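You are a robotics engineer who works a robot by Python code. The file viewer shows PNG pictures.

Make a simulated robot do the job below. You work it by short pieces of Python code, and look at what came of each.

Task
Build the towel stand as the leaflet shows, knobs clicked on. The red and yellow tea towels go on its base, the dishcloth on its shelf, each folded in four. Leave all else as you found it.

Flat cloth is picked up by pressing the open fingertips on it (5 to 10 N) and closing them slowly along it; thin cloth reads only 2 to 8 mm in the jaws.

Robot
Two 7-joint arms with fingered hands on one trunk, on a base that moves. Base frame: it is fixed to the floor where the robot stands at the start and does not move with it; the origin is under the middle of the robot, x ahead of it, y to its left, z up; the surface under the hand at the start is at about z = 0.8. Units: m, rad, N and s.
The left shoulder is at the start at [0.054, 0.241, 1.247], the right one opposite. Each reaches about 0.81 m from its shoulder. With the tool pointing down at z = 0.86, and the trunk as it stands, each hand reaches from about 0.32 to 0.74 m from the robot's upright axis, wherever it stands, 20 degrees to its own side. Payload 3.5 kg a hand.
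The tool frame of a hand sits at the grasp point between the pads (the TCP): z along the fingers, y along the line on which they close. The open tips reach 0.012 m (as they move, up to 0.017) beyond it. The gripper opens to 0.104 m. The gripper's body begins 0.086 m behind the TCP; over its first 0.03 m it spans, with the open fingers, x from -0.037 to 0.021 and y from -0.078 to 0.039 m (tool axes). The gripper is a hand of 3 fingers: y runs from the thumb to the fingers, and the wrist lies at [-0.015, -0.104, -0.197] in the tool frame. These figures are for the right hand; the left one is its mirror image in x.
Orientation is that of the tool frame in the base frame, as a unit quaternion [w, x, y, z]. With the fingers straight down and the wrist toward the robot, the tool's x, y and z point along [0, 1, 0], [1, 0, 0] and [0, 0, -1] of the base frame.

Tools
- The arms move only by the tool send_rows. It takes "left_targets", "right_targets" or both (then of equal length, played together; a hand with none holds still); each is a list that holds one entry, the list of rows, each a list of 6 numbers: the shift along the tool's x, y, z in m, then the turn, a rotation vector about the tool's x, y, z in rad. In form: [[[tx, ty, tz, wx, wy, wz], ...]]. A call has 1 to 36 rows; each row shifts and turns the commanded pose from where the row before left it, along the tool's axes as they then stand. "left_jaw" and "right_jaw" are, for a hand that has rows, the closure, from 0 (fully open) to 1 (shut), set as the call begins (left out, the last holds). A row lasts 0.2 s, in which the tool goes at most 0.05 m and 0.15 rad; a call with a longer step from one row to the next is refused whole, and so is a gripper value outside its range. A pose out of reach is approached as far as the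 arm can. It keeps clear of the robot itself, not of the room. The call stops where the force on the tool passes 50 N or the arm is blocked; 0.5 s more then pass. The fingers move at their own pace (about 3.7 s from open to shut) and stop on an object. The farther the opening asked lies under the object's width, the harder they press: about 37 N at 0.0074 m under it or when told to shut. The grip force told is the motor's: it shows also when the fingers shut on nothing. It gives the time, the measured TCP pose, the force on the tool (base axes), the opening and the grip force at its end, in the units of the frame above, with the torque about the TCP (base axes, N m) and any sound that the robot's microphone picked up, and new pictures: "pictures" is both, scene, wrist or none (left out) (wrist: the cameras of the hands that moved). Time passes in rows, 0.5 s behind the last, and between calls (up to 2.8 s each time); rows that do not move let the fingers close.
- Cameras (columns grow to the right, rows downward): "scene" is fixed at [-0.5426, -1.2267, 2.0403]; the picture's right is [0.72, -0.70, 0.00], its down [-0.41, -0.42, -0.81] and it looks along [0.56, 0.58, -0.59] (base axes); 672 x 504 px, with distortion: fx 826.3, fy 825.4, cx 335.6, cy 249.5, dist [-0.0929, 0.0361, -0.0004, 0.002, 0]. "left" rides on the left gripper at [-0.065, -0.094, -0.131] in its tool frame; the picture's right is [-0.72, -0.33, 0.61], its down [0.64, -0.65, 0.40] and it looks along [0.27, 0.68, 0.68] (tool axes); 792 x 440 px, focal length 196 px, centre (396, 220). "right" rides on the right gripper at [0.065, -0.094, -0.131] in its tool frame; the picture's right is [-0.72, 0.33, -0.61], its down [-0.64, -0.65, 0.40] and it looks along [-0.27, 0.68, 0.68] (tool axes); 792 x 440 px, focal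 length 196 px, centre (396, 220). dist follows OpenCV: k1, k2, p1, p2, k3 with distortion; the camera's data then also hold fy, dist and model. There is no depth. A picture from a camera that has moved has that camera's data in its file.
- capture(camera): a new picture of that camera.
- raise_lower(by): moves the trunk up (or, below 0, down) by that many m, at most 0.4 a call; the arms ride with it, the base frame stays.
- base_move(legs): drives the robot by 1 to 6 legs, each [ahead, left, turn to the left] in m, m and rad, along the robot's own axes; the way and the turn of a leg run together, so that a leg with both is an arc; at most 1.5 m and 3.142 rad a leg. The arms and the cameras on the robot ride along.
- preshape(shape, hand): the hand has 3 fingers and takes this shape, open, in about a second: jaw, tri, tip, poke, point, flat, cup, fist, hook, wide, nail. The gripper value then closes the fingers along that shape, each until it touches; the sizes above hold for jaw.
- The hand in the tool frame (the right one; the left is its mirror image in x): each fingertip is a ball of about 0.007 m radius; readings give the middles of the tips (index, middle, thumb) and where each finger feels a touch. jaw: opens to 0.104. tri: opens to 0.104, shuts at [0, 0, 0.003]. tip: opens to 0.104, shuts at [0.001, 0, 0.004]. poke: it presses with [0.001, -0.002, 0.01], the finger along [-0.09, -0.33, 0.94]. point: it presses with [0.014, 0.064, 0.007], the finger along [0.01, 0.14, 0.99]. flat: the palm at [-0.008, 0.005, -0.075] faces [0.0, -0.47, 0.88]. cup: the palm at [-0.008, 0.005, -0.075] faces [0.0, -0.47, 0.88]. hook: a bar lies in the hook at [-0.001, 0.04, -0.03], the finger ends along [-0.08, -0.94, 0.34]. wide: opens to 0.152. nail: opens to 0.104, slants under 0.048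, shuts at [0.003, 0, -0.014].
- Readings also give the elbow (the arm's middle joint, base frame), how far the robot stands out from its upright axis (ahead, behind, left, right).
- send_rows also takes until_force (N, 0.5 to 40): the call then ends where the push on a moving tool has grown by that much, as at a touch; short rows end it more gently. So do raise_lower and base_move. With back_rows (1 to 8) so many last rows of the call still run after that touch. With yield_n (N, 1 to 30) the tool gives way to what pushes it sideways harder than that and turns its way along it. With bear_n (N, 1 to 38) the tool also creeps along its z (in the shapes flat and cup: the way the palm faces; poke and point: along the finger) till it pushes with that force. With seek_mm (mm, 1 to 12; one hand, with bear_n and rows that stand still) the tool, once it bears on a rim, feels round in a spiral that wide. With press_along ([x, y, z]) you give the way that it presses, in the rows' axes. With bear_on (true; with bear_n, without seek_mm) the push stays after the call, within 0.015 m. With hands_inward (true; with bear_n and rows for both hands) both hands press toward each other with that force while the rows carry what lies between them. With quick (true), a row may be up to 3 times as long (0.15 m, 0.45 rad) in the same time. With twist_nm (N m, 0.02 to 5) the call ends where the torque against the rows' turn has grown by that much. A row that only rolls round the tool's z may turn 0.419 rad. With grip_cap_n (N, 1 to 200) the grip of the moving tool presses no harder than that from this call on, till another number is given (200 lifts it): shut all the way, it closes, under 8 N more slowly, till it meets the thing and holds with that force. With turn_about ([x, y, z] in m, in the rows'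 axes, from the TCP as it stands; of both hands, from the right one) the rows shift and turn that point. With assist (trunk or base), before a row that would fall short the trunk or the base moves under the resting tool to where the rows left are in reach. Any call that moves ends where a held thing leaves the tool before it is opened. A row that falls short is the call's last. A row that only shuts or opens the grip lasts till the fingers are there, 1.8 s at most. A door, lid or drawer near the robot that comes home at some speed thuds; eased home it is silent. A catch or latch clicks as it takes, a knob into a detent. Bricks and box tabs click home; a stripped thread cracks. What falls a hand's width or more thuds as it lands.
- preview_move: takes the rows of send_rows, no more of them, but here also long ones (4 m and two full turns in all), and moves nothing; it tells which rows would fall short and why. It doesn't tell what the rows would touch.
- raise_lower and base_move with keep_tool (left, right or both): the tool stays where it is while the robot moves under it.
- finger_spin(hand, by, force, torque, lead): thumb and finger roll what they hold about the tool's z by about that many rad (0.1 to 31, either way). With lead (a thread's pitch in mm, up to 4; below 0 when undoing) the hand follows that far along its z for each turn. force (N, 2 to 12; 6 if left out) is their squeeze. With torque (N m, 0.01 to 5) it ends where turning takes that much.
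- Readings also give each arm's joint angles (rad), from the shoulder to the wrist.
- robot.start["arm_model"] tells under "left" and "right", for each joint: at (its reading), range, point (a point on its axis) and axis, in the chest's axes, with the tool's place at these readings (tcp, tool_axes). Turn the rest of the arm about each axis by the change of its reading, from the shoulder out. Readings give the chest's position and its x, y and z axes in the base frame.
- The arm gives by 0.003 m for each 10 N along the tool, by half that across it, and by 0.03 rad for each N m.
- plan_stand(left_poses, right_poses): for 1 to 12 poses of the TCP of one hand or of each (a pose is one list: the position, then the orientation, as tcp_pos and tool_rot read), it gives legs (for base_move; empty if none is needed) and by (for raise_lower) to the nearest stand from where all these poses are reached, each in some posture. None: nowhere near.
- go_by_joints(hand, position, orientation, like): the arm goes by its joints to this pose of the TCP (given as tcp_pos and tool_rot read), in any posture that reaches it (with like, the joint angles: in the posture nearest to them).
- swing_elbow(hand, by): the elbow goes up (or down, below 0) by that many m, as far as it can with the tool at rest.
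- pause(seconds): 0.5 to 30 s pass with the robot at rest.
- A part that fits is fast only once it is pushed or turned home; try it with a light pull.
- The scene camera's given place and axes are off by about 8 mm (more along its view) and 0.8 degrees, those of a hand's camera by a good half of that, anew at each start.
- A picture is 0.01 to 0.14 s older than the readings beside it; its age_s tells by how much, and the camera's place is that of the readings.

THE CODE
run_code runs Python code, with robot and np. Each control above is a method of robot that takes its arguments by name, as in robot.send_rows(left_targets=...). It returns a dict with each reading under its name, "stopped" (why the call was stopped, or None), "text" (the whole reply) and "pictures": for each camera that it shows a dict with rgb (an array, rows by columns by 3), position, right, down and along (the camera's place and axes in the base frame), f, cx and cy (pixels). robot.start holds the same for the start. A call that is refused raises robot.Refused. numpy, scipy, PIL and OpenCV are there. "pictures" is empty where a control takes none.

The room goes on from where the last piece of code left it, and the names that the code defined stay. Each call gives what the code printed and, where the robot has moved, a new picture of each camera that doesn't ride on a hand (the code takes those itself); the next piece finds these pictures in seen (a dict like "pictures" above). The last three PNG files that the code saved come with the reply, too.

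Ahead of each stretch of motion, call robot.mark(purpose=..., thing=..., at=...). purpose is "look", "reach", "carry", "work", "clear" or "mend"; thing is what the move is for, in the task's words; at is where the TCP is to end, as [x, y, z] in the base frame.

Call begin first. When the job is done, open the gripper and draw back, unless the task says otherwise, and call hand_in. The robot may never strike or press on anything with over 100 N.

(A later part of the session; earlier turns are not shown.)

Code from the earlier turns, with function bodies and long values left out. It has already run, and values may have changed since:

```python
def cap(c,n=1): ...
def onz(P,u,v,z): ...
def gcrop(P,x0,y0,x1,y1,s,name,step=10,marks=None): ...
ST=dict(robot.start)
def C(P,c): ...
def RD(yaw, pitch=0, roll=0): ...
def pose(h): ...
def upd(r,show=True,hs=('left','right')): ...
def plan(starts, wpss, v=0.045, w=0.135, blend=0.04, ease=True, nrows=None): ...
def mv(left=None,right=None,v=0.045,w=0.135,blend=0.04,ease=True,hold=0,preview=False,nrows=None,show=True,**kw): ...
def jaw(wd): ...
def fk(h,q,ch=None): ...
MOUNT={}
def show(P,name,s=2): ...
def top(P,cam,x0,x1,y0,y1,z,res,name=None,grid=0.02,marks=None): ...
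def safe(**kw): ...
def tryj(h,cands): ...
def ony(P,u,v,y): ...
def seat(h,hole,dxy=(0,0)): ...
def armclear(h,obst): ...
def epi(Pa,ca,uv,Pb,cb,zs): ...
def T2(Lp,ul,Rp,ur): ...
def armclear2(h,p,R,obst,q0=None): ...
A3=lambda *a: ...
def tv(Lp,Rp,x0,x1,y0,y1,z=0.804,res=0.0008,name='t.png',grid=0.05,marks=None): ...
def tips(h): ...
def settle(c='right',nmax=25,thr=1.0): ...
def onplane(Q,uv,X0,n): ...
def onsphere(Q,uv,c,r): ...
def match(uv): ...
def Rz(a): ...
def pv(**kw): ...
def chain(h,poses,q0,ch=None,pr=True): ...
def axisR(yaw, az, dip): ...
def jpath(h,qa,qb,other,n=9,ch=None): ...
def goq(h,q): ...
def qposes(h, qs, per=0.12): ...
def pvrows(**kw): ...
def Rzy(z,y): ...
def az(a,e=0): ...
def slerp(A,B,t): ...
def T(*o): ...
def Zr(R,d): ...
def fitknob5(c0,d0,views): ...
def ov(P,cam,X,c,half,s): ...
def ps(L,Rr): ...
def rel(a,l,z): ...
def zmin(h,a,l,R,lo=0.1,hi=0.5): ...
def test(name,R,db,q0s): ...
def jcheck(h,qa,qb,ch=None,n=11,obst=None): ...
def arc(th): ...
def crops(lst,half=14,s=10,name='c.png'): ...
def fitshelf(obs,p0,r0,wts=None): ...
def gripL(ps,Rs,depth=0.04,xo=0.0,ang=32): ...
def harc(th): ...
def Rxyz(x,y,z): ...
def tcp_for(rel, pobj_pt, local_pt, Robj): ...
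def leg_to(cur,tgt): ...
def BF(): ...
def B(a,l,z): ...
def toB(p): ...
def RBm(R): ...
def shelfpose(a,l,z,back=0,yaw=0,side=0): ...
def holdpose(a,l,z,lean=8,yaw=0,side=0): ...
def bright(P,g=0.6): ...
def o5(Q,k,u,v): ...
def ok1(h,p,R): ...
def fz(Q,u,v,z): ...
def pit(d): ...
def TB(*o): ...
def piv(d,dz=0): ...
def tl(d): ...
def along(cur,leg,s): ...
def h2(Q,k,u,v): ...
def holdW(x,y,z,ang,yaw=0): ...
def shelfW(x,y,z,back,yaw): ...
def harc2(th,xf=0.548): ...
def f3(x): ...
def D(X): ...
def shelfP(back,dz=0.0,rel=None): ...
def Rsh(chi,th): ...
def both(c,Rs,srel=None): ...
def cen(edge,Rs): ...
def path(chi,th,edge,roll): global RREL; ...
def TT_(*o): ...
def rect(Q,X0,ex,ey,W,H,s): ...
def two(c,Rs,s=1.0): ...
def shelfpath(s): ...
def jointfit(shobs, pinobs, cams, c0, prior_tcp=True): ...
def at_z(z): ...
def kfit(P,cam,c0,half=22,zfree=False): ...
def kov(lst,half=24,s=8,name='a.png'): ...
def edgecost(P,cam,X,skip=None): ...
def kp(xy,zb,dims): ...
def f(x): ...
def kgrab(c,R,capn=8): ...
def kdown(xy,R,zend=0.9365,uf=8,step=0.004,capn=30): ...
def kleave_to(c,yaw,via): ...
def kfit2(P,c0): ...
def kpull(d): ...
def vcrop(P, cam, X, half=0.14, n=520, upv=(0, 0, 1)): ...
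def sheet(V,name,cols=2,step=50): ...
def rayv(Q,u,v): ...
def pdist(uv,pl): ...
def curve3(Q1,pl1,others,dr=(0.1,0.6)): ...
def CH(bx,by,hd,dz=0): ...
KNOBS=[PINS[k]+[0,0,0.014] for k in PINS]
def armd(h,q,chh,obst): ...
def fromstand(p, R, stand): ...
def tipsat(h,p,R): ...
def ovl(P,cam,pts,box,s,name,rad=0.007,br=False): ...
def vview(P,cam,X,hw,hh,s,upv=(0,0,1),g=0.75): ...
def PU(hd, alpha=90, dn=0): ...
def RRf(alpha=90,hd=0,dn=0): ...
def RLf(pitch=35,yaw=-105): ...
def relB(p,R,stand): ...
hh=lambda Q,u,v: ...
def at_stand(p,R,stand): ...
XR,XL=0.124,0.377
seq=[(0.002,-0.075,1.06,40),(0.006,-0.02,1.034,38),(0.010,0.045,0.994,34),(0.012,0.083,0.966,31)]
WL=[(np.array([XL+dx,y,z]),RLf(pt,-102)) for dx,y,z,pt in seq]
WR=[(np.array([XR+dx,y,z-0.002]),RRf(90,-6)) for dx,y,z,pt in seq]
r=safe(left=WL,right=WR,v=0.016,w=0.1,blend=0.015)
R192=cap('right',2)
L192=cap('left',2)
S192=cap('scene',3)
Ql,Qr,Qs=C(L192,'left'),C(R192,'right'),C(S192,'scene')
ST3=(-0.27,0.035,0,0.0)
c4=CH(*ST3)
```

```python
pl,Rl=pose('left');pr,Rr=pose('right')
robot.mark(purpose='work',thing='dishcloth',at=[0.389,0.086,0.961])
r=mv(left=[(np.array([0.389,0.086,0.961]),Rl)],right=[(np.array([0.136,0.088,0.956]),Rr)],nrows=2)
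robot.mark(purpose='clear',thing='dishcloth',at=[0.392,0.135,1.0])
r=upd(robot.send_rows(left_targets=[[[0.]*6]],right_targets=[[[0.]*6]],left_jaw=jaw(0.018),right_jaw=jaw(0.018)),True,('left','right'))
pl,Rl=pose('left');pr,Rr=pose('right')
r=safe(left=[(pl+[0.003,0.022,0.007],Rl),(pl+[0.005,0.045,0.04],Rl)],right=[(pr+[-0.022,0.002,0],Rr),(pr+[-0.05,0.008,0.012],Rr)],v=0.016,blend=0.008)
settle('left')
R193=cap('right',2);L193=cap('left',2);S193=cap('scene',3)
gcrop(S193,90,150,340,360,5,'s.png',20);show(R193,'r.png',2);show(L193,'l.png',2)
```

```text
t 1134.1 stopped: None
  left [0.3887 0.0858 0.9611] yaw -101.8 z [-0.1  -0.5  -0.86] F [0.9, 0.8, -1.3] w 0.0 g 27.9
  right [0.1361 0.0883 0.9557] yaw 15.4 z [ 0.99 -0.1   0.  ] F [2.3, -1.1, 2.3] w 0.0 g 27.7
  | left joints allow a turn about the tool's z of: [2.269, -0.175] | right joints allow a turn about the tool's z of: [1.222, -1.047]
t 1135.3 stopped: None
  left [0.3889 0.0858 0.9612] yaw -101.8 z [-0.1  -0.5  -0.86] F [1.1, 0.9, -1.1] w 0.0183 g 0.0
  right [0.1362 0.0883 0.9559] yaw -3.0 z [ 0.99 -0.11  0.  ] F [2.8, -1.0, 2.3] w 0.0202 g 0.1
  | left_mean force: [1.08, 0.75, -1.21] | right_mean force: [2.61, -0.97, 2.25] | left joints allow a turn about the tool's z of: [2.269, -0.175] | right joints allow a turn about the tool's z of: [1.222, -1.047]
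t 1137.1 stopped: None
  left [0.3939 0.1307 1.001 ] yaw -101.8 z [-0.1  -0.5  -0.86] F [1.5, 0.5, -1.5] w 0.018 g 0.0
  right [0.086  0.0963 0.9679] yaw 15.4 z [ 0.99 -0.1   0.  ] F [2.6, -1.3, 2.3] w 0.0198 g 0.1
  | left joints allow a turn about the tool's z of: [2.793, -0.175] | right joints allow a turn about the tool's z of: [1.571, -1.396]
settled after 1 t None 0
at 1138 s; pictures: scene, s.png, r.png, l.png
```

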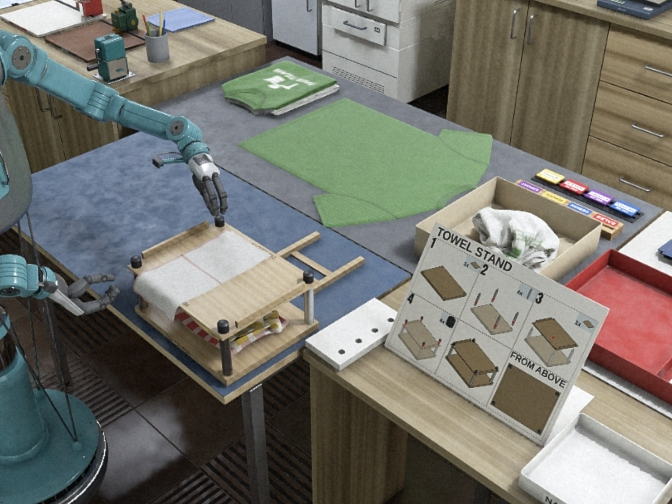

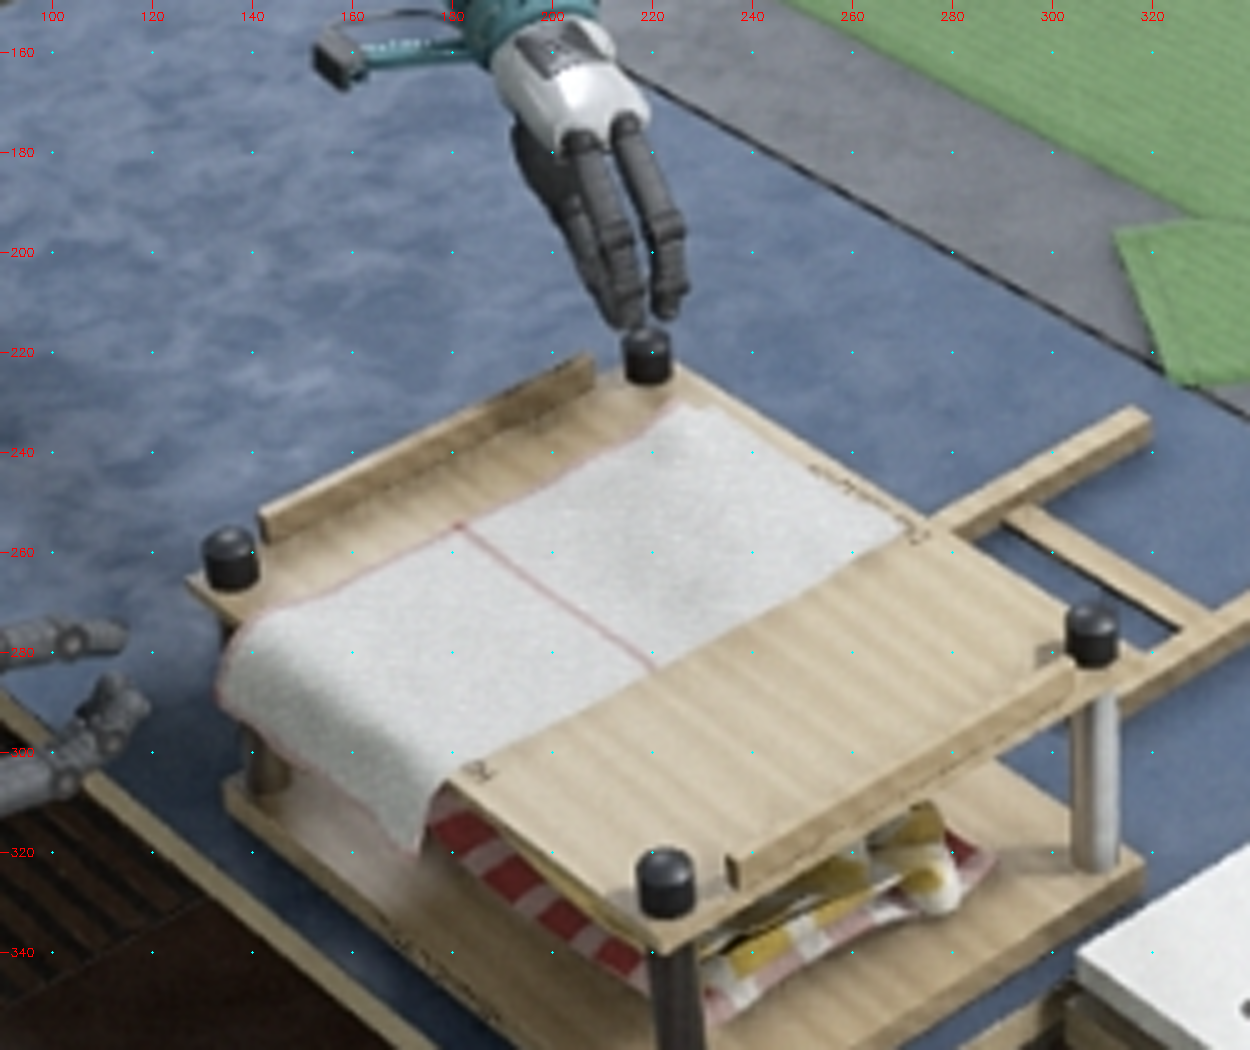

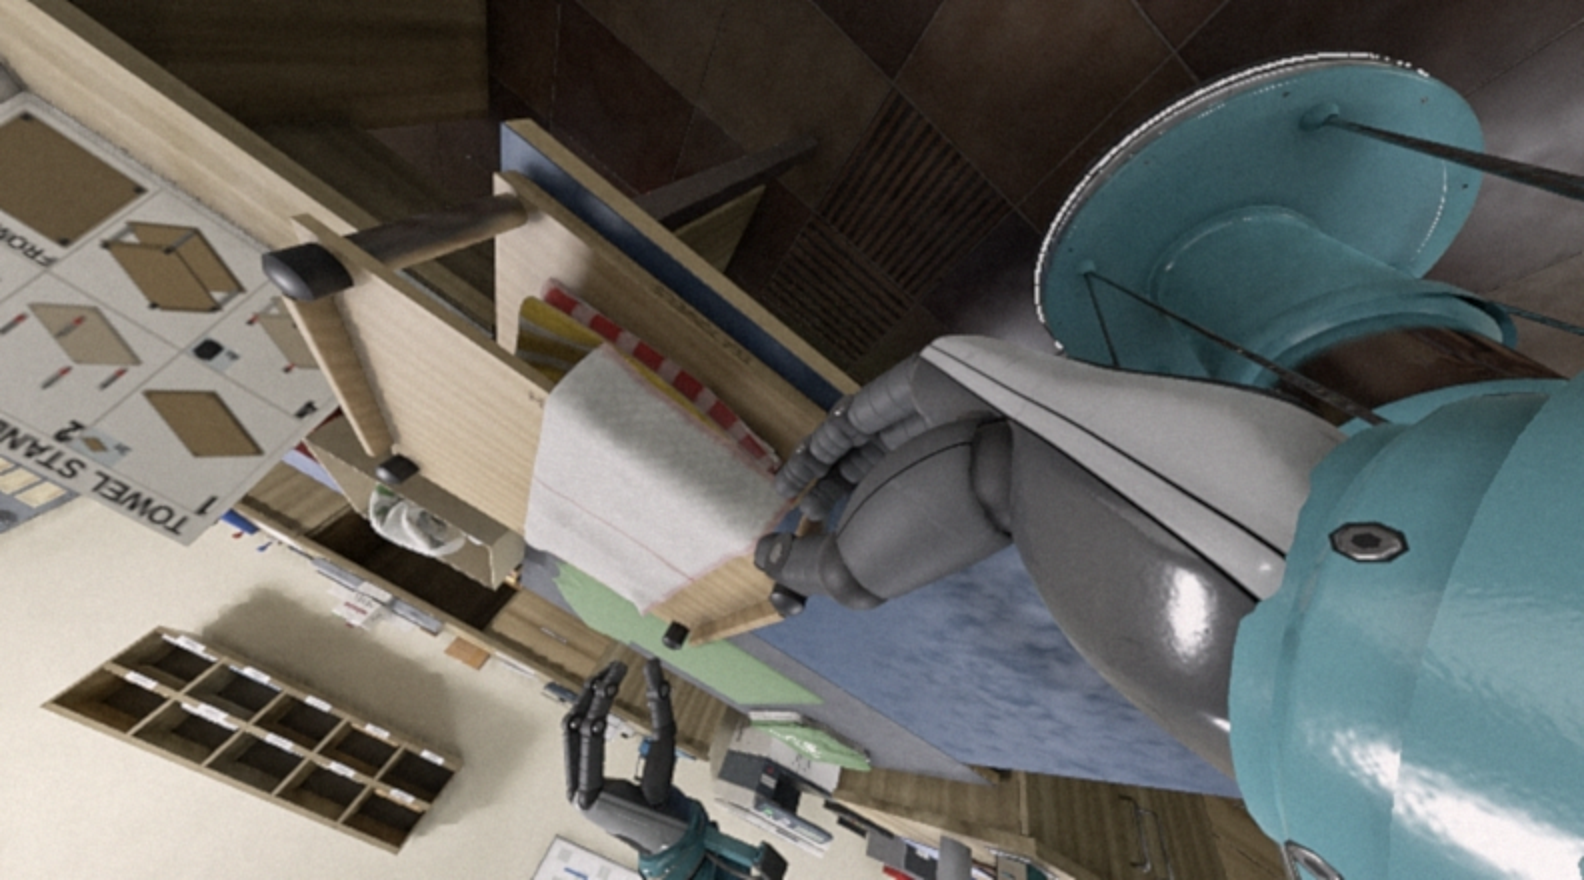

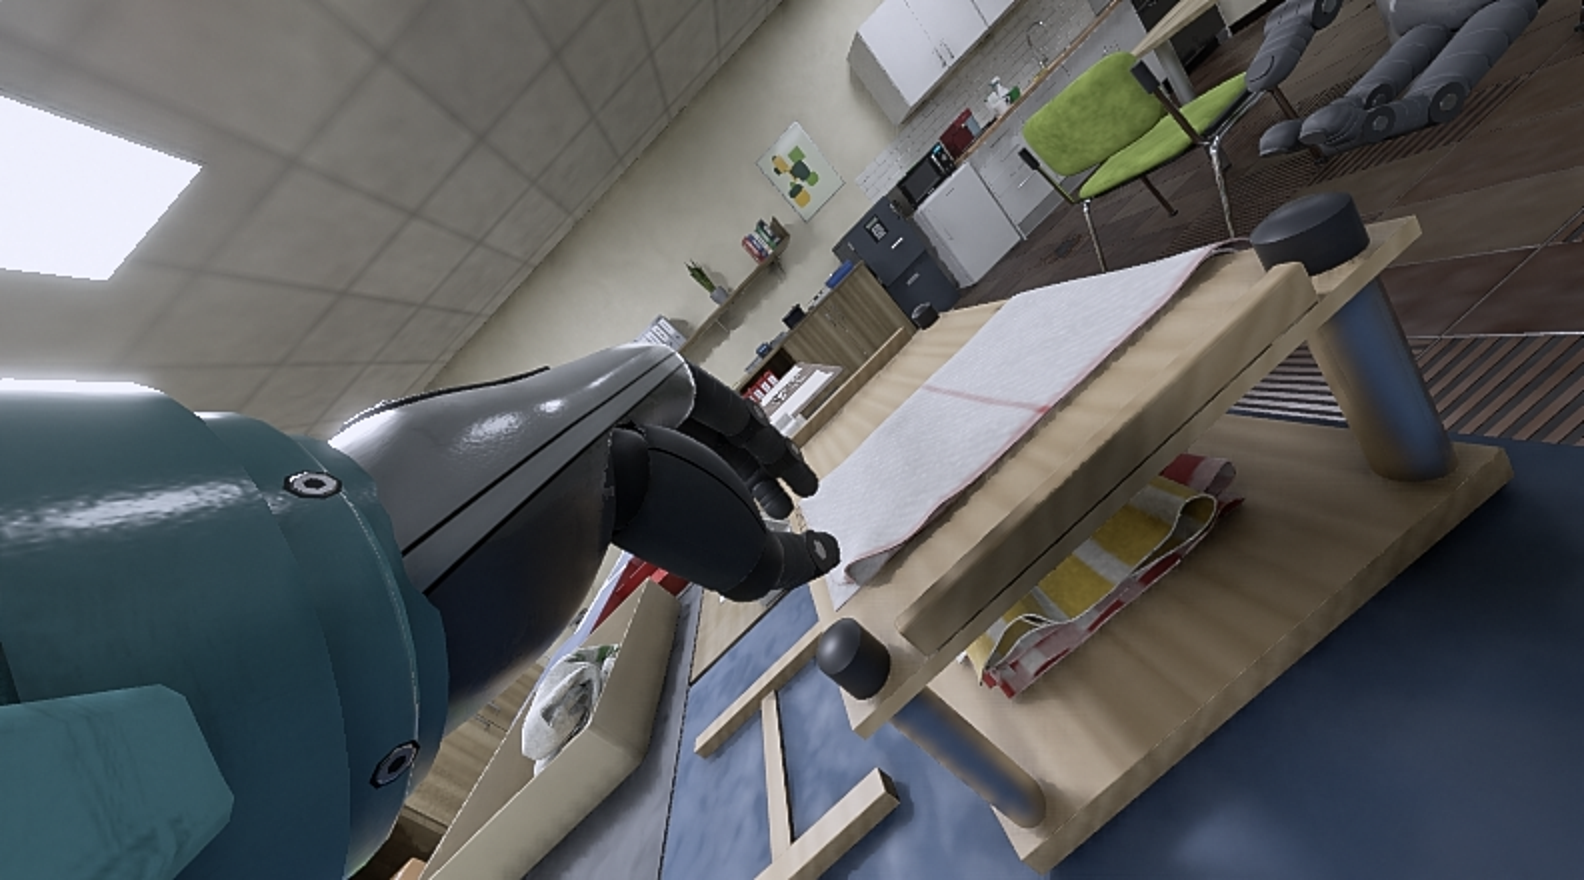

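```python
L193=cap('left',4);R193=cap('right',4);S193=cap('scene',5)
Ql,Qr,Qs=C(L193,'left'),C(R193,'right'),C(S193,'scene')
ovl(L193,'left',[],(390,240,490,320),12,'a.png',br=True);gcrop(R193,250,155,410,315,7,'b.png',10)
top(S193,'scene',0.12,0.46,-0.19,0.19,0.942,0.0004,'t.png',0.02)
print('fold near',T((Qs,172.5,321),hh(Qr,610,343)),'fold mid',T((Qs,221,283.3),hh(Qr,532,478)),'fold far',T((Qs,271,255),hh(Qr,524,535)),'hem mid',T((Qs,181.5,254.5),hh(Qr,692,580),hh(Ql,1045,409)))
```

```text
fold near (array([ 0.148, -0.028,  0.902]), [[-0.3, 0.8], [-0.5, 1.4]]) fold mid (array([ 0.278, -0.034,  0.942]), [[-0.0, -0.7], [0.2, -1.0]]) fold far (array([ 0.422, -0.033,  0.944]), [[0.0, 0.0], [-0.0, 0.1]]) hem mid (array([0.276, 0.111, 0.944]), [[-0.3, -0.1], [0.3, -0.4], [-1.0, 0.1]])
at 1138 s; pictures: a.png, b.png, t.png
```

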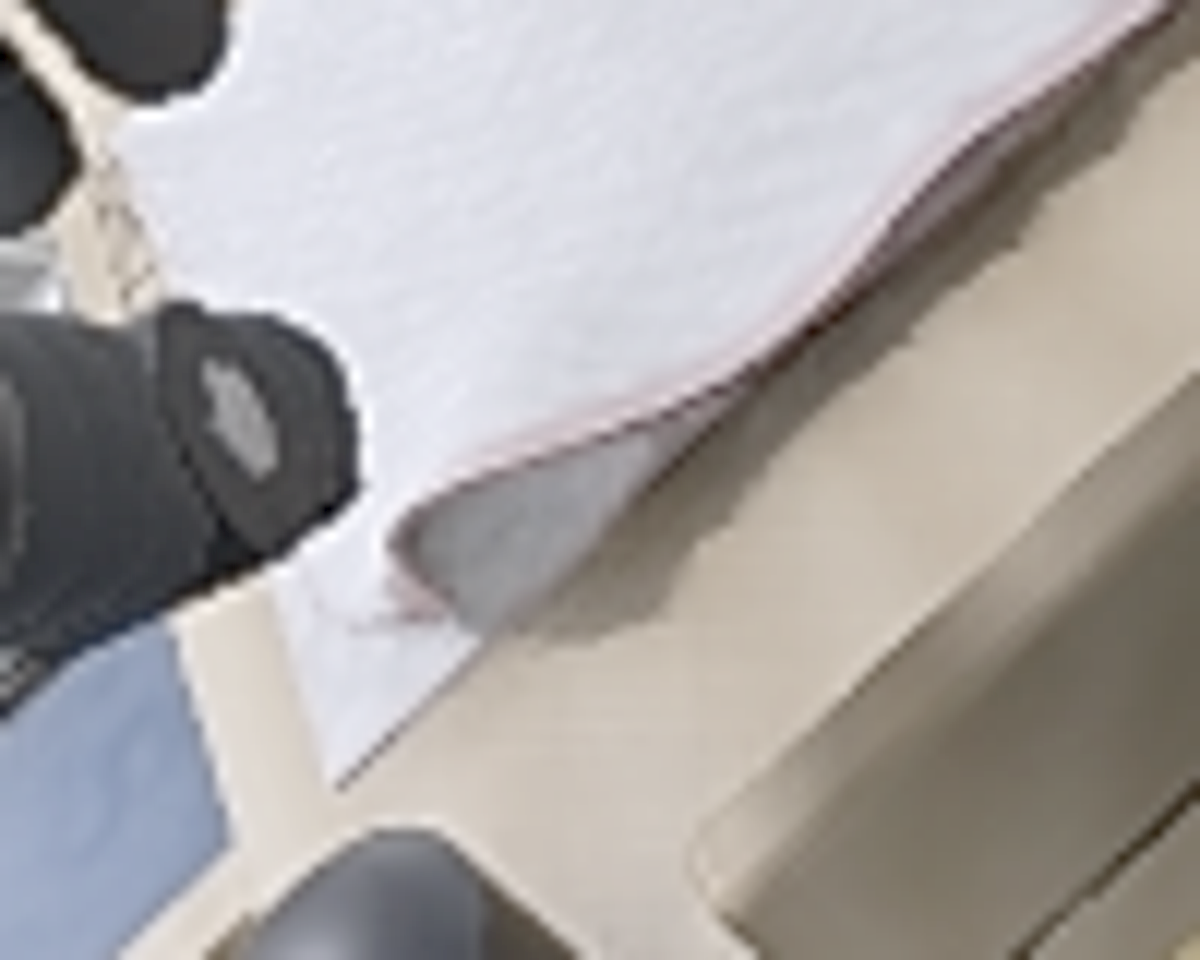

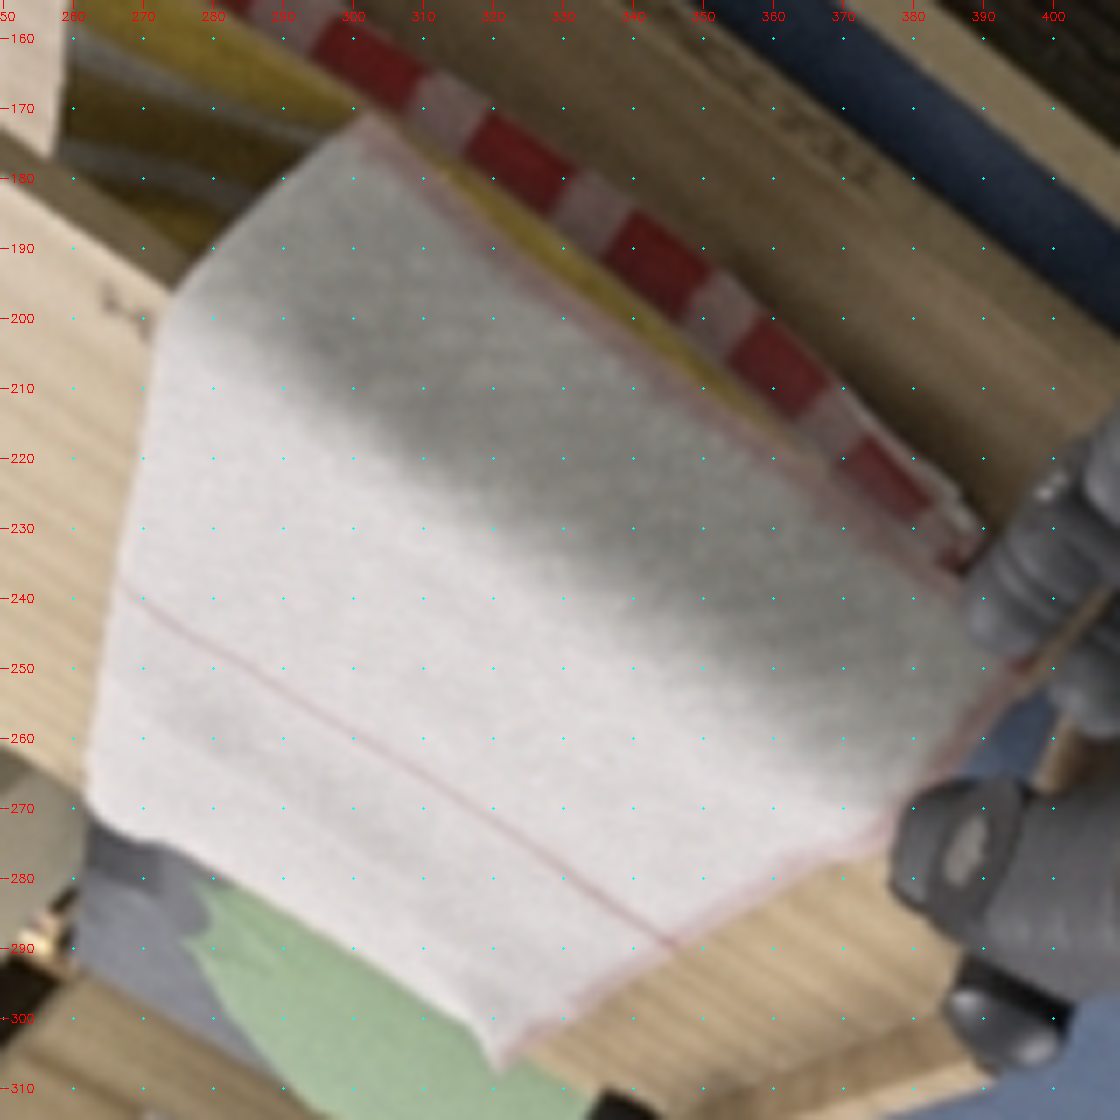

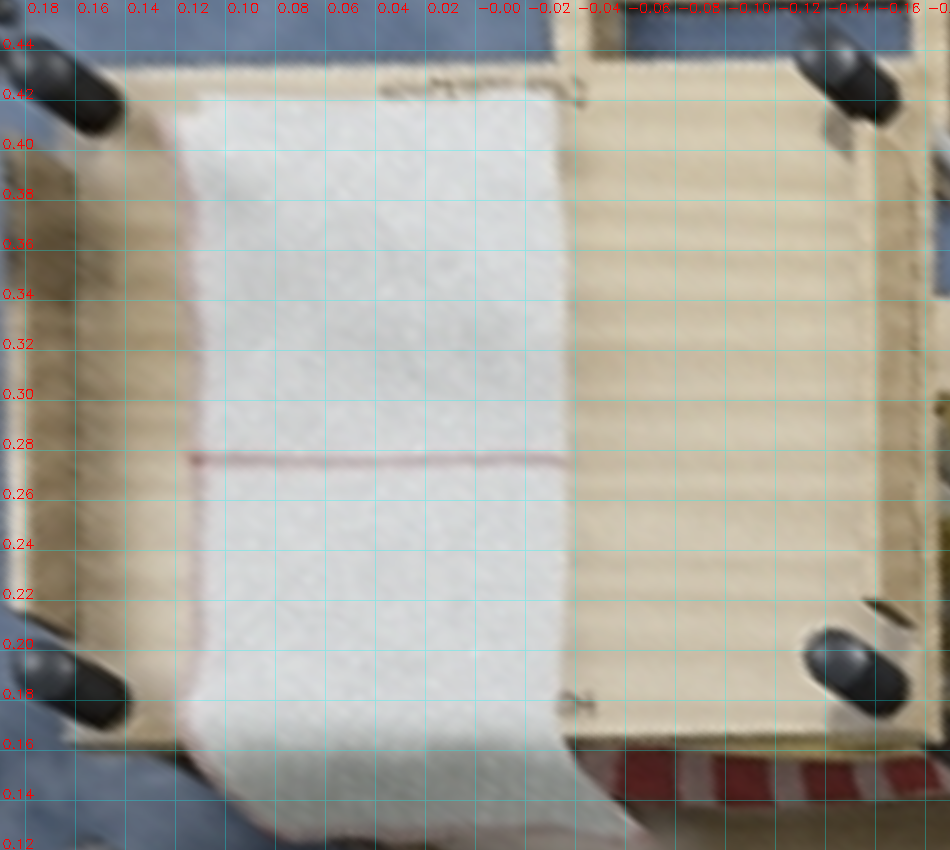

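```python
ST3=(-0.27,0.038,0,-0.09)
RLs,RRs=RD(-62,66),RD(62,66)
TL=fromstand([0.10,0.14,0.935],RLs,ST3);TR=fromstand([0.10,-0.062,0.935],RRs,ST3)
pl,Rl=pose('left');pr,Rr=pose('right');print(f3(TL[0]),f3(TR[0]))
Rb=BF()[1]
WL=[(pl+[-0.03,0.03,0.05],slerp(Rl,TL[1],0.2)),((pl+TL[0])/2+[0,0.03,0.06],slerp(Rl,TL[1],0.55)),(TL[0]+[0.04,0.02,0.025],slerp(Rl,TL[1],0.85)),TL]
WR=[(pr+[-0.04,0.0,0.02],Rb@RD(-10,0,65)),(pr*0.4+TR[0]*0.6+[-0.02,-0.03,0.0],Rb@RD(25,15,30)),(TR[0]+[0,-0.015,0],Rb@RD(55,42,8)),TR]
print(pv(left=WL,right=WR,v=0.035,w=0.14))
_=chain('left',WL,ST['left_joint angles']);_=chain('right',WR,ST['right_joint angles'])
D_=plan({'left':pose('left'),'right':pose('right')},{'left':WL,'right':WR},0.035,0.14);print(len(D_['left']))
qs=chain('right',D_['right'],ST['right_joint angles'],pr=False);print(np.round(qs[::3]+qs[-1:],2),min(armd('right',q,None,KNOBS) for q in qs))
qs=chain('left',D_['left'],ST['left_joint angles'],pr=False);print(np.round(qs[-1],2),[round(armd('left',q,None,KNOBS),3) for q in qs[::3]])
```

```text
[0.101, 0.181, 1.025] [-0.093, 0.126, 1.025]
OK
[0.364 0.161 1.051] [-0.14  0.8   0.19  1.78  1.83 -0.68 -1.04] 0.0 0.0 elbow [0.35 0.61 1.14] forearm down -1
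[0.248 0.186 1.073] [-0.26  0.59  0.21  1.98  1.97 -0.78 -1.26] 0.0 0.0 elbow [0.3  0.63 1.1 ] forearm down -4
[0.141 0.201 1.05 ] [-0.28  0.35  0.07  1.94  2.06 -0.93 -1.58] 0.0 0.0 elbow [0.23 0.63 1.07] forearm down 3
[0.101 0.181 1.025] [-0.17  0.24 -0.01  1.73  2.09 -1.06 -1.76] 0.0 0.0 elbow [0.2  0.59 1.05] forearm down 9
[0.046 0.096 0.988] [ 0.27  0.44 -0.88  1.8   0.01 -0.42  1.77] 0.0 0.0 elbow [-0.4   0.3   1.07] forearm down 3
[-0.042  0.084  1.002] [ 0.98  0.88 -1.53  1.95  0.45 -0.34  1.25] 0.0 0.0 elbow [-0.48  0.19  1.22] forearm down 18
[-0.093  0.111  1.025] [ 0.61  1.08 -1.26  1.98  0.22  0.21  0.76] 0.0 0.0 elbow [-0.53  0.25  1.21] forearm down 23
[-0.093  0.126  1.025] [ 0.29  0.92 -1.05  1.73  0.32  0.74  0.37] 0.0 0.0 elbow [-0.52  0.29  1.15] forearm down 31
28
[[ 0.3   0.19 -0.66  1.63  0.81 -0.92  2.43]
 [ 0.3   0.26 -0.73  1.7   0.64 -0.83  2.27]
 [ 0.29  0.33 -0.8   1.76  0.44 -0.71  2.11]
 [ 0.29  0.39 -0.86  1.8   0.22 -0.58  1.95]
 [ 0.31  0.47 -0.91  1.81  0.05 -0.44  1.79]
 [ 0.58  0.71 -1.16  1.88  0.19 -0.39  1.6 ]
 [ 0.92  0.88 -1.49  1.95  0.36 -0.32  1.33]
 [ 0.76  1.01 -1.37  2.    0.12 -0.06  1.15]
 [ 0.35  1.01 -1.    1.92  0.05  0.33  0.8 ]
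 [ 0.15  0.86 -0.84  1.73  0.1   0.71  0.55]
 [ 0.15  0.86 -0.84  1.73  0.1   0.71  0.55]] 0.061411217281288
[-0.17  0.25 -0.03  1.73  2.11 -1.05 -1.77] [np.float64(0.01), np.float64(0.022), np.float64(0.035), np.float64(0.048), np.float64(0.065), np.float64(0.106), np.float64(0.09), np.float64(0.065), np.float64(0.062), np.float64(0.051)]
at 1138 s; pictures: scene
```

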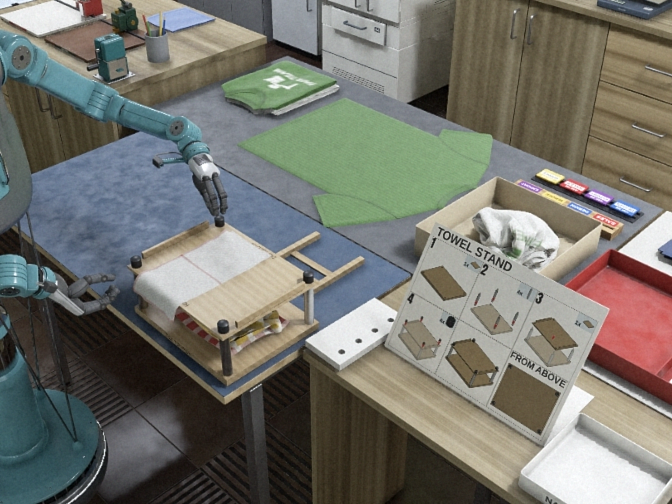

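```python
S194=cap('scene',4);L194=cap('left',3);R194=cap('right',3)
show(S194,'s.png',2);show(L194,'l.png',2);show(R194,'r.png',2)
```

```text
at 1138 s; pictures: s.png, l.png, r.png
```

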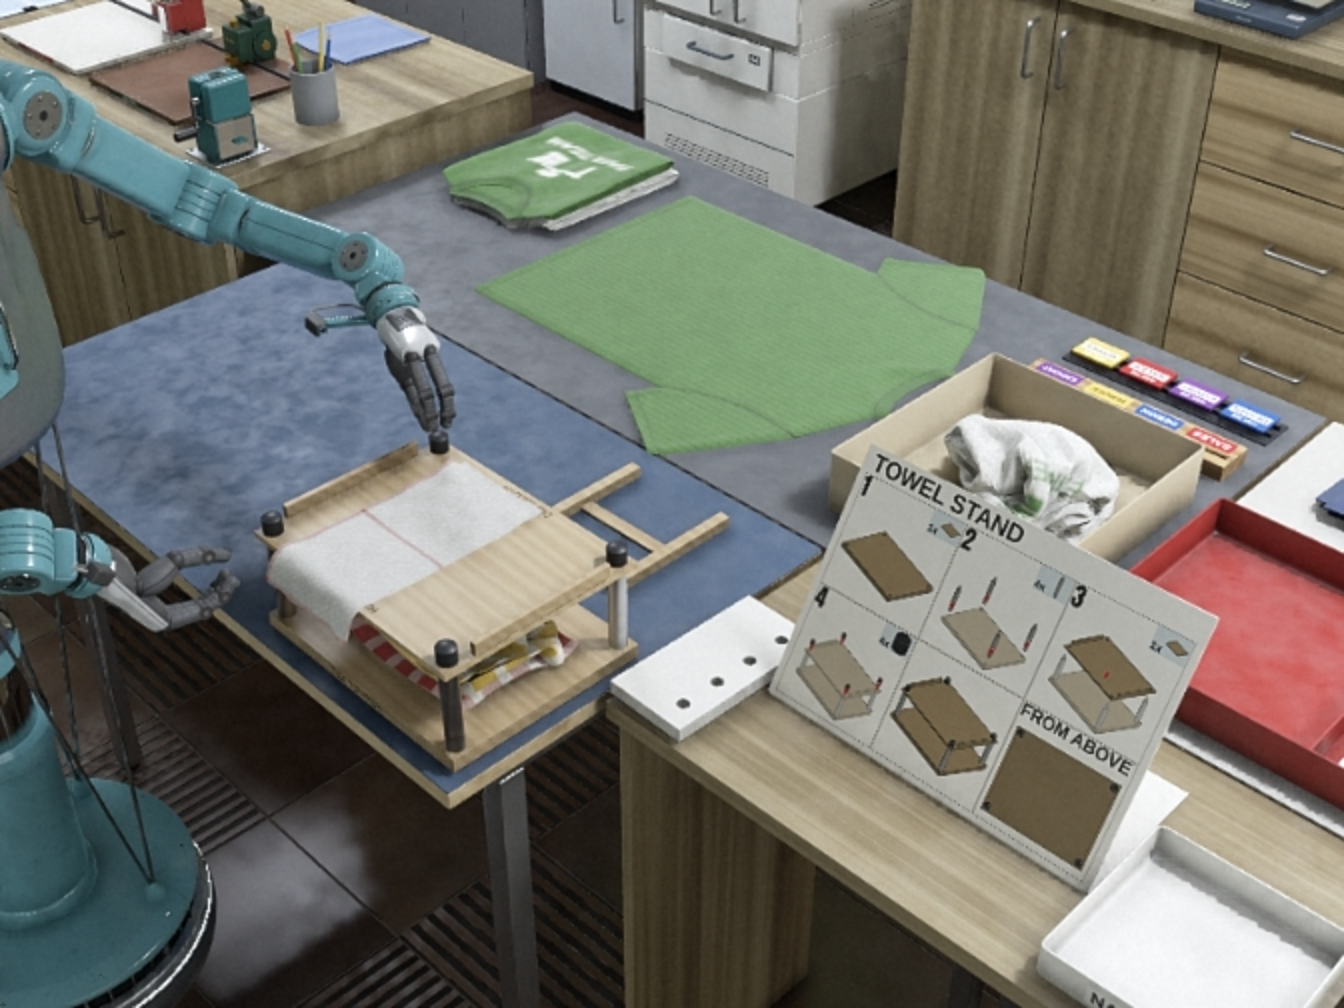

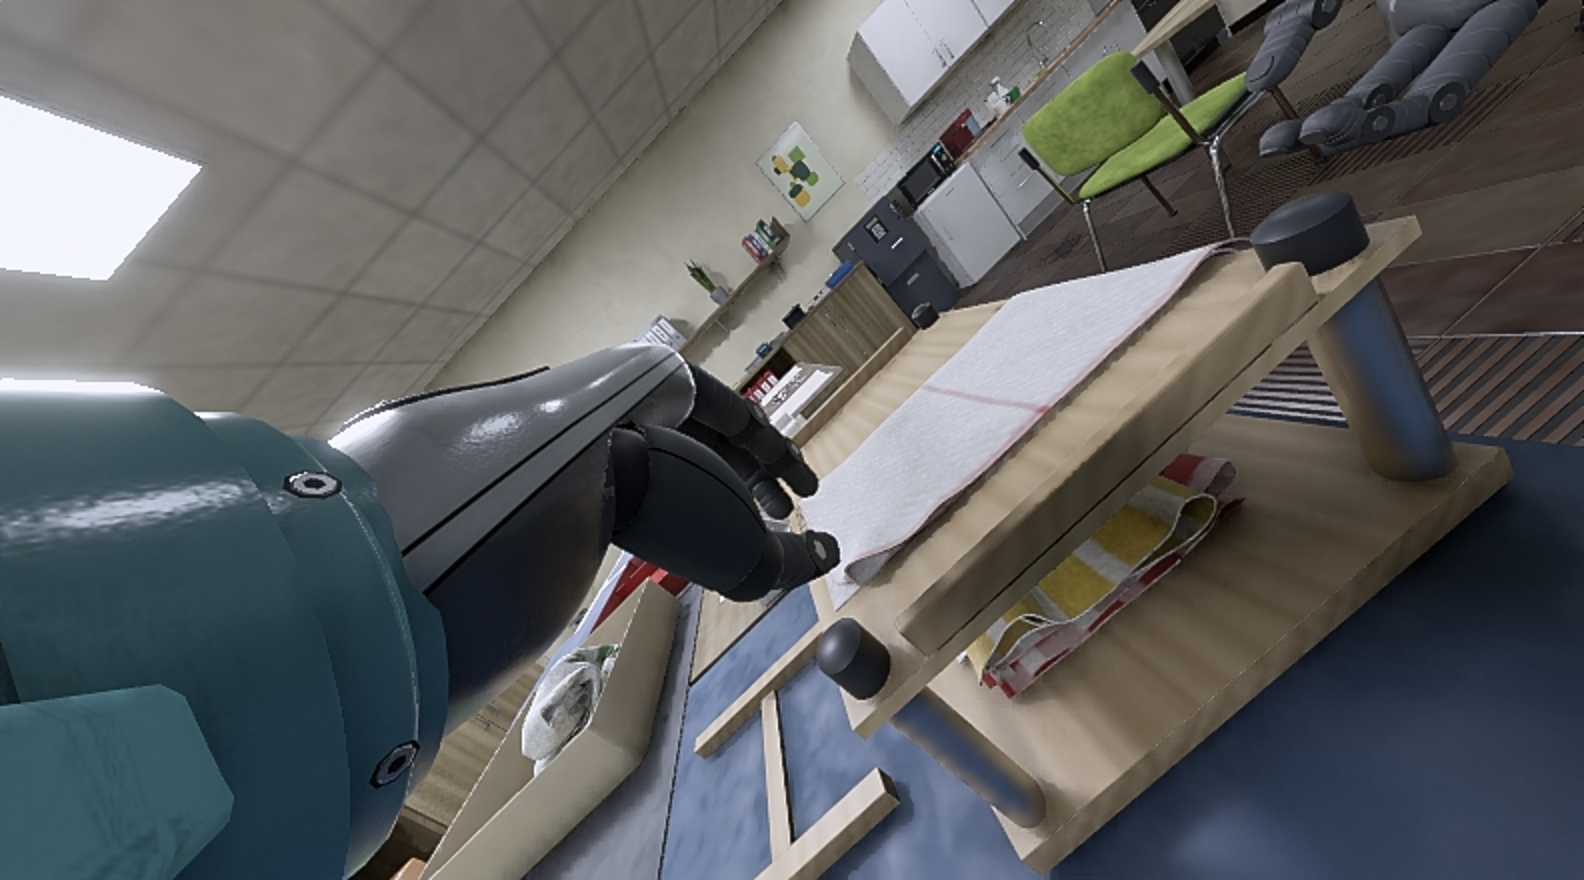

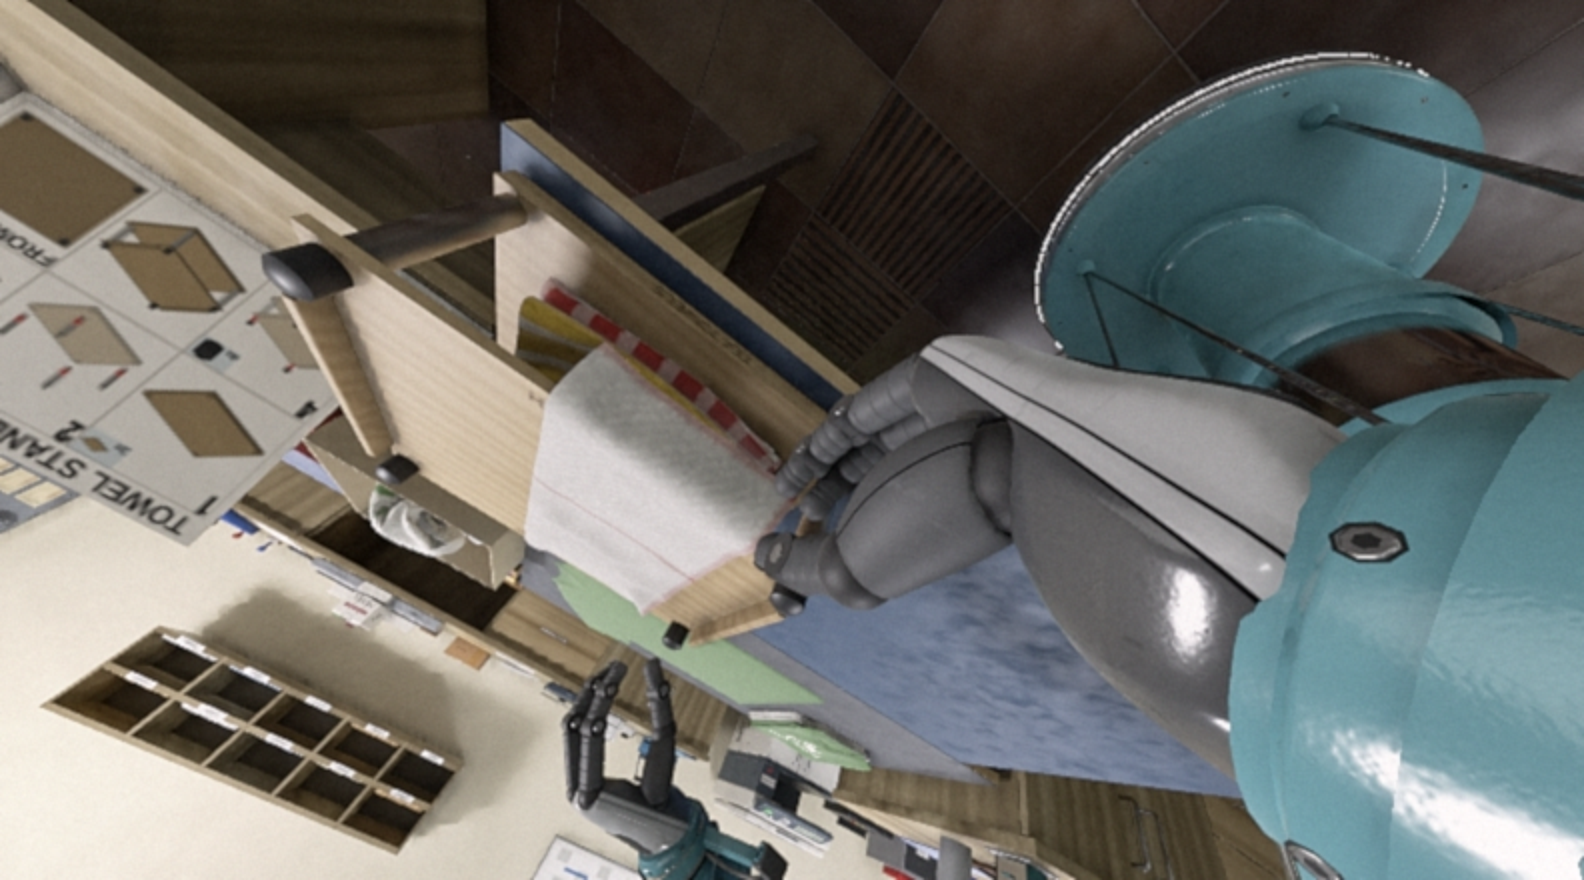

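```python
chS=CH(ST3[0],ST3[1],0,0.0)
def foldposes(side):
    s=1 if side=='left' else -1
    y=0.09 if side=='left' else -0.012
    R0=RD(-62*s,66); R1=RD(0,-8,-40*s)
    P=[((0.10,y+0.05*s,0.935),R0),((0.165,y,0.925),R0),((0.141,y,0.935),R0),((0.11,y,0.96),slerp(R0,R1,0.05)),((0.16,y,1.02),slerp(R0,R1,0.25)),((0.25,y,1.055),slerp(R0,R1,0.55)),((0.33,y,1.03),slerp(R0,R1,0.8)),((0.396,y,0.963),R1)]
    return P
print('left');chain('left',foldposes('left'),[-0.17,0.25,0,1.73,2.1,-1.05,-1.77],chS)
print('right A');chain('right',foldposes('right'),[-0.17,0.25,0,1.73,2.1,-1.05,-1.77],chS)
print('right B');chain('right',foldposes('right'),[0.15,0.86,-0.84,1.73,0.1,0.71,0.55],chS)
print(RD(0,-8,-40),RD(0,-8,40))
print('TR now');chain('right',[TR],[-0.17,0.25,0,1.73,2.1,-1.05,-1.77]);chain('left',[TL],[-0.17,0.25,0,1.73,2.1,-1.05,-1.77])
```

```text
left
[0.1   0.14  0.935] [-0.18  0.24 -0.01  1.78  2.1  -1.06 -1.78] 0.0 0.0 elbow [-0.27  0.35  0.96] forearm down 9
[0.165 0.09  0.925] [ 0.05  0.14 -0.12  1.56  2.02 -1.   -1.79] 0.0 0.0 elbow [-0.2   0.32  0.96] forearm down 9
[0.141 0.09  0.935] [-0.03  0.16 -0.12  1.68  2.01 -0.98 -1.76] 0.0 0.0 elbow [-0.23  0.33  0.96] forearm down 7
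[0.11 0.09 0.96] [-0.16  0.21 -0.13  1.92  1.93 -0.85 -1.58] 0.0 0.0 elbow [-0.26  0.34  0.96] forearm down 2
[0.16 0.09 1.02] [-0.01  0.09 -0.07  2.11  1.29 -0.87 -0.72] 0.0 0.0 elbow [-0.22  0.31  0.95] forearm down -19
[0.25  0.09  1.055] [ 0.39 -0.06 -0.04  1.98  0.74 -1.22 -0.01] 0.0 0.0 elbow [-0.1   0.26  0.98] forearm down -35
[0.33 0.09 1.03] [ 0.69 -0.09 -0.03  1.56  0.55 -1.32  0.25] 0.0 0.0 elbow [-0.02  0.25  1.02] forearm down -28
[0.396 0.09  0.963] [ 0.99 -0.1  -0.01  0.86  0.49 -1.15  0.3 ] 0.0 0.0 elbow [0.03 0.25 1.09] forearm down -5
right A
[ 0.1   -0.062  0.935] [-0.17  0.25 -0.    1.78  2.11 -1.06 -1.78] 0.0 0.0 elbow [-0.27 -0.27  0.97] forearm down 9
[ 0.165 -0.012  0.925] [ 0.05  0.15 -0.11  1.56  2.03 -1.01 -1.79] 0.0 0.0 elbow [-0.2  -0.24  0.96] forearm down 9
[ 0.141 -0.012  0.935] [-0.03  0.17 -0.11  1.68  2.01 -0.98 -1.76] 0.0 0.0 elbow [-0.23 -0.25  0.96] forearm down 7
[ 0.11  -0.012  0.96 ] [-0.16  0.21 -0.12  1.91  1.94 -0.86 -1.58] 0.0 0.0 elbow [-0.26 -0.26  0.96] forearm down 2
[ 0.16  -0.012  1.02 ] [-0.01  0.11 -0.06  2.11  1.31 -0.87 -0.72] 0.0 0.0 elbow [-0.22 -0.23  0.95] forearm down -19
[ 0.25  -0.012  1.055] [ 0.39 -0.04 -0.04  1.98  0.75 -1.22 -0.  ] 0.0 0.0 elbow [-0.1  -0.19  0.98] forearm down -35
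[ 0.33  -0.012  1.03 ] [ 0.69 -0.08 -0.04  1.56  0.56 -1.32  0.25] 0.0 0.0 elbow [-0.02 -0.18  1.02] forearm down -28
[ 0.396 -0.012  0.963] [ 0.99 -0.09 -0.02  0.87  0.51 -1.16  0.3 ] 0.0 0.0 elbow [ 0.03 -0.17  1.09] forearm down -5
right B
[ 0.1   -0.062  0.935] [ 0.14  0.87 -0.81  1.78  0.1   0.71  0.52] 0.0 0.0 elbow [-0.19 -0.42  1.05] forearm down 27
[ 0.165 -0.012  0.925] [ 0.37  0.67 -0.92  1.56  0.04  0.66  0.6 ] 0.0 0.0 elbow [-0.13 -0.37  1.02] forearm down 23
[ 0.141 -0.012  0.935] [ 0.3   0.72 -0.89  1.68  0.05  0.61  0.57] 0.0 0.0 elbow [-0.15 -0.38  1.02] forearm down 21
[ 0.11  -0.012  0.96 ] [ 0.18  0.8  -0.83  1.91  0.1   0.45  0.55] 0.0 0.0 elbow [-0.18 -0.4   1.03] forearm down 17
[ 0.16  -0.012  1.02 ] [ 0.37  0.85 -0.81  2.11  0.31 -0.03  0.75] 0.0 0.0 elbow [-0.14 -0.41  1.05] forearm down 2
[ 0.25  -0.012  1.055] [ 0.78  0.75 -0.87  1.98  0.72 -0.54  0.88] 0.0 0.0 elbow [-0.05 -0.39  1.08] forearm down -11
[ 0.33  -0.012  1.03 ] [ 1.    0.54 -0.91  1.56  0.99 -0.79  0.85] 0.0 0.0 elbow [ 0.01 -0.33  1.1 ] forearm down -10
[ 0.396 -0.012  0.963] [ 1.15  0.24 -0.88  0.87  1.18 -0.87  0.6 ] 0.0 0.0 elbow [ 0.05 -0.25  1.12] forearm down 1
[[-0.08945874  0.99026807 -0.10661278]
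 [ 0.76604444  0.         -0.64278761]
 [-0.63653204 -0.1391731  -0.75858935]] [[ 0.08945874  0.99026807 -0.10661278]
 [ 0.76604444  0.          0.64278761]
 [ 0.63653204 -0.1391731  -0.75858935]]
TR now
[-0.093  0.126  1.025] [-0.16  0.25 -0.01  1.73  2.1  -1.06 -1.77] 0.0 0.0 elbow [-0.4   0.42  1.05] forearm down 9
[0.101 0.181 1.025] [-0.17  0.24 -0.02  1.73  2.1  -1.05 -1.77] 0.0 0.0 elbow [0.21 0.59 1.05] forearm down 9
at 1138 s; pictures: none, as the robot has not moved
```

```python
qR0=np.array(ST['right_joint angles']);qRA=np.array([-0.16,0.25,-0.01,1.73,2.1,-1.06,-1.77])
for t in np.linspace(0,1,11):
    q=qR0+(qRA-qR0)*t;p,R,pts=fk('right',q);cam=p+R@MOUNT['right'][0]
    print('%.1f'%t,f3(p),'z',f3(R[:,2]),'y',f3(R[:,1]),'cam',f3(cam),'inB',f3(toB(p)),f3(toB(cam)),'d %.3f'%armd('right',q,None,KNOBS))
qL0=np.array(ST['left_joint angles']);qLA=np.array([-0.17,0.24,-0.02,1.73,2.1,-1.05,-1.77])
for t in np.linspace(0,1,11):
    q=qL0+(qLA-qL0)*t;p,R,pts=fk('left',q);cam=p+R@MOUNT['left'][0]
    print('%.1f'%t,f3(p),'z',f3(R[:,2]),'y',f3(R[:,1]),'cam',f3(cam),'d %.3f'%armd('left',q,None,KNOBS))
```

```text
0.0 [0.085, 0.096, 0.968] z [0.994, -0.107, 0.003] y [0.003, 0.0, -1.0] cam [-0.051, 0.046, 1.061] inB [0.447, 0.064, 0.968] [0.459, -0.082, 1.061] d 0.061
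0.1 [0.078, 0.115, 0.976] z [0.993, 0.106, 0.053] y [0.074, -0.205, -0.976] cam [-0.052, 0.057, 1.075] inB [0.427, 0.062, 0.976] [0.447, -0.079, 1.075] d 0.061
0.2 [0.067, 0.132, 0.985] z [0.951, 0.299, 0.073] y [0.196, -0.406, -0.893] cam [-0.06, 0.076, 1.088] inB [0.407, 0.055, 0.985] [0.427, -0.082, 1.088] d 0.070
0.3 [0.051, 0.147, 0.993] z [0.889, 0.454, 0.052] y [0.341, -0.581, -0.739] cam [-0.077, 0.099, 1.1] inB [0.389, 0.045, 0.993] [0.4, -0.091, 1.1] d 0.086
0.4 [0.033, 0.159, 1.0] z [0.829, 0.56, -0.012] y [0.475, -0.714, -0.514] cam [-0.1, 0.126, 1.105] inB [0.373, 0.031, 1.0] [0.368, -0.107, 1.105] d 0.105
0.5 [0.014, 0.166, 1.004] z [0.79, 0.603, -0.114] y [0.569, -0.789, -0.232] cam [-0.128, 0.154, 1.103] inB [0.361, 0.014, 1.004] [0.334, -0.125, 1.103] d 0.125
0.6 [-0.006, 0.168, 1.007] z [0.784, 0.575, -0.234] y [0.605, -0.792, 0.08] cam [-0.156, 0.181, 1.093] inB [0.353, -0.005, 1.007] [0.3, -0.146, 1.093] d 0.145
0.7 [-0.026, 0.164, 1.009] z [0.809, 0.473, -0.348] y [0.583, -0.715, 0.386] cam [-0.182, 0.203, 1.073] inB [0.351, -0.025, 1.009] [0.271, -0.164, 1.073] d 0.165
0.8 [-0.047, 0.155, 1.011] z [0.852, 0.299, -0.429] y [0.521, -0.558, 0.646] cam [-0.204, 0.219, 1.047] inB [0.354, -0.048, 1.011] [0.25, -0.181, 1.047] d 0.185
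0.9 [-0.069, 0.141, 1.016] z [0.888, 0.066, -0.454] y [0.448, -0.337, 0.828] cam [-0.221, 0.225, 1.019] inB [0.362, -0.073, 1.016] [0.24, -0.196, 1.019] d 0.208
1.0 [-0.095, 0.123, 1.025] z [0.89, -0.2, -0.41] y [0.403, -0.079, 0.912] cam [-0.235, 0.22, 0.992] inB [0.372, -0.102, 1.025] [0.241, -0.21, 0.992] d 0.236
0.0 [0.394, 0.131, 1.001] z [-0.104, -0.501, -0.859] y [-0.177, -0.841, 0.512] cam [0.36, 0.289, 1.066] d 0.009
0.1 [0.36, 0.135, 0.988] z [-0.17, -0.495, -0.852] y [-0.221, -0.823, 0.523] cam [0.341, 0.295, 1.053] d 0.019
0.2 [0.327, 0.14, 0.978] z [-0.236, -0.494, -0.837] y [-0.262, -0.797, 0.545] cam [0.321, 0.302, 1.041] d 0.040
0.3 [0.293, 0.144, 0.972] z [-0.302, -0.498, -0.813] y [-0.297, -0.761, 0.576] cam [0.302, 0.308, 1.031] d 0.061
0.4 [0.261, 0.15, 0.97] z [-0.365, -0.505, -0.782] y [-0.326, -0.717, 0.616] cam [0.283, 0.315, 1.022] d 0.029
0.5 [0.229, 0.155, 0.972] z [-0.426, -0.518, -0.742] y [-0.346, -0.664, 0.663] cam [0.263, 0.32, 1.014] d -0.001
0.6 [0.199, 0.16, 0.976] z [-0.484, -0.534, -0.693] y [-0.356, -0.603, 0.714] cam [0.244, 0.326, 1.007] d -0.020
0.7 [0.171, 0.165, 0.984] z [-0.538, -0.555, -0.635] y [-0.354, -0.535, 0.767] cam [0.225, 0.33, 1.001] d -0.015
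0.8 [0.145, 0.171, 0.994] z [-0.585, -0.579, -0.568] y [-0.342, -0.459, 0.82] cam [0.207, 0.334, 0.997] d 0.008
0.9 [0.122, 0.176, 1.007] z [-0.625, -0.605, -0.492] y [-0.32, -0.377, 0.869] cam [0.188, 0.337, 0.993] d 0.030
1.0 [0.101, 0.182, 1.022] z [-0.657, -0.634, -0.408] y [-0.288, -0.29, 0.913] cam [0.169, 0.339, 0.991] d 0.050
at 1138 s; pictures: none, as the robot has not moved
```

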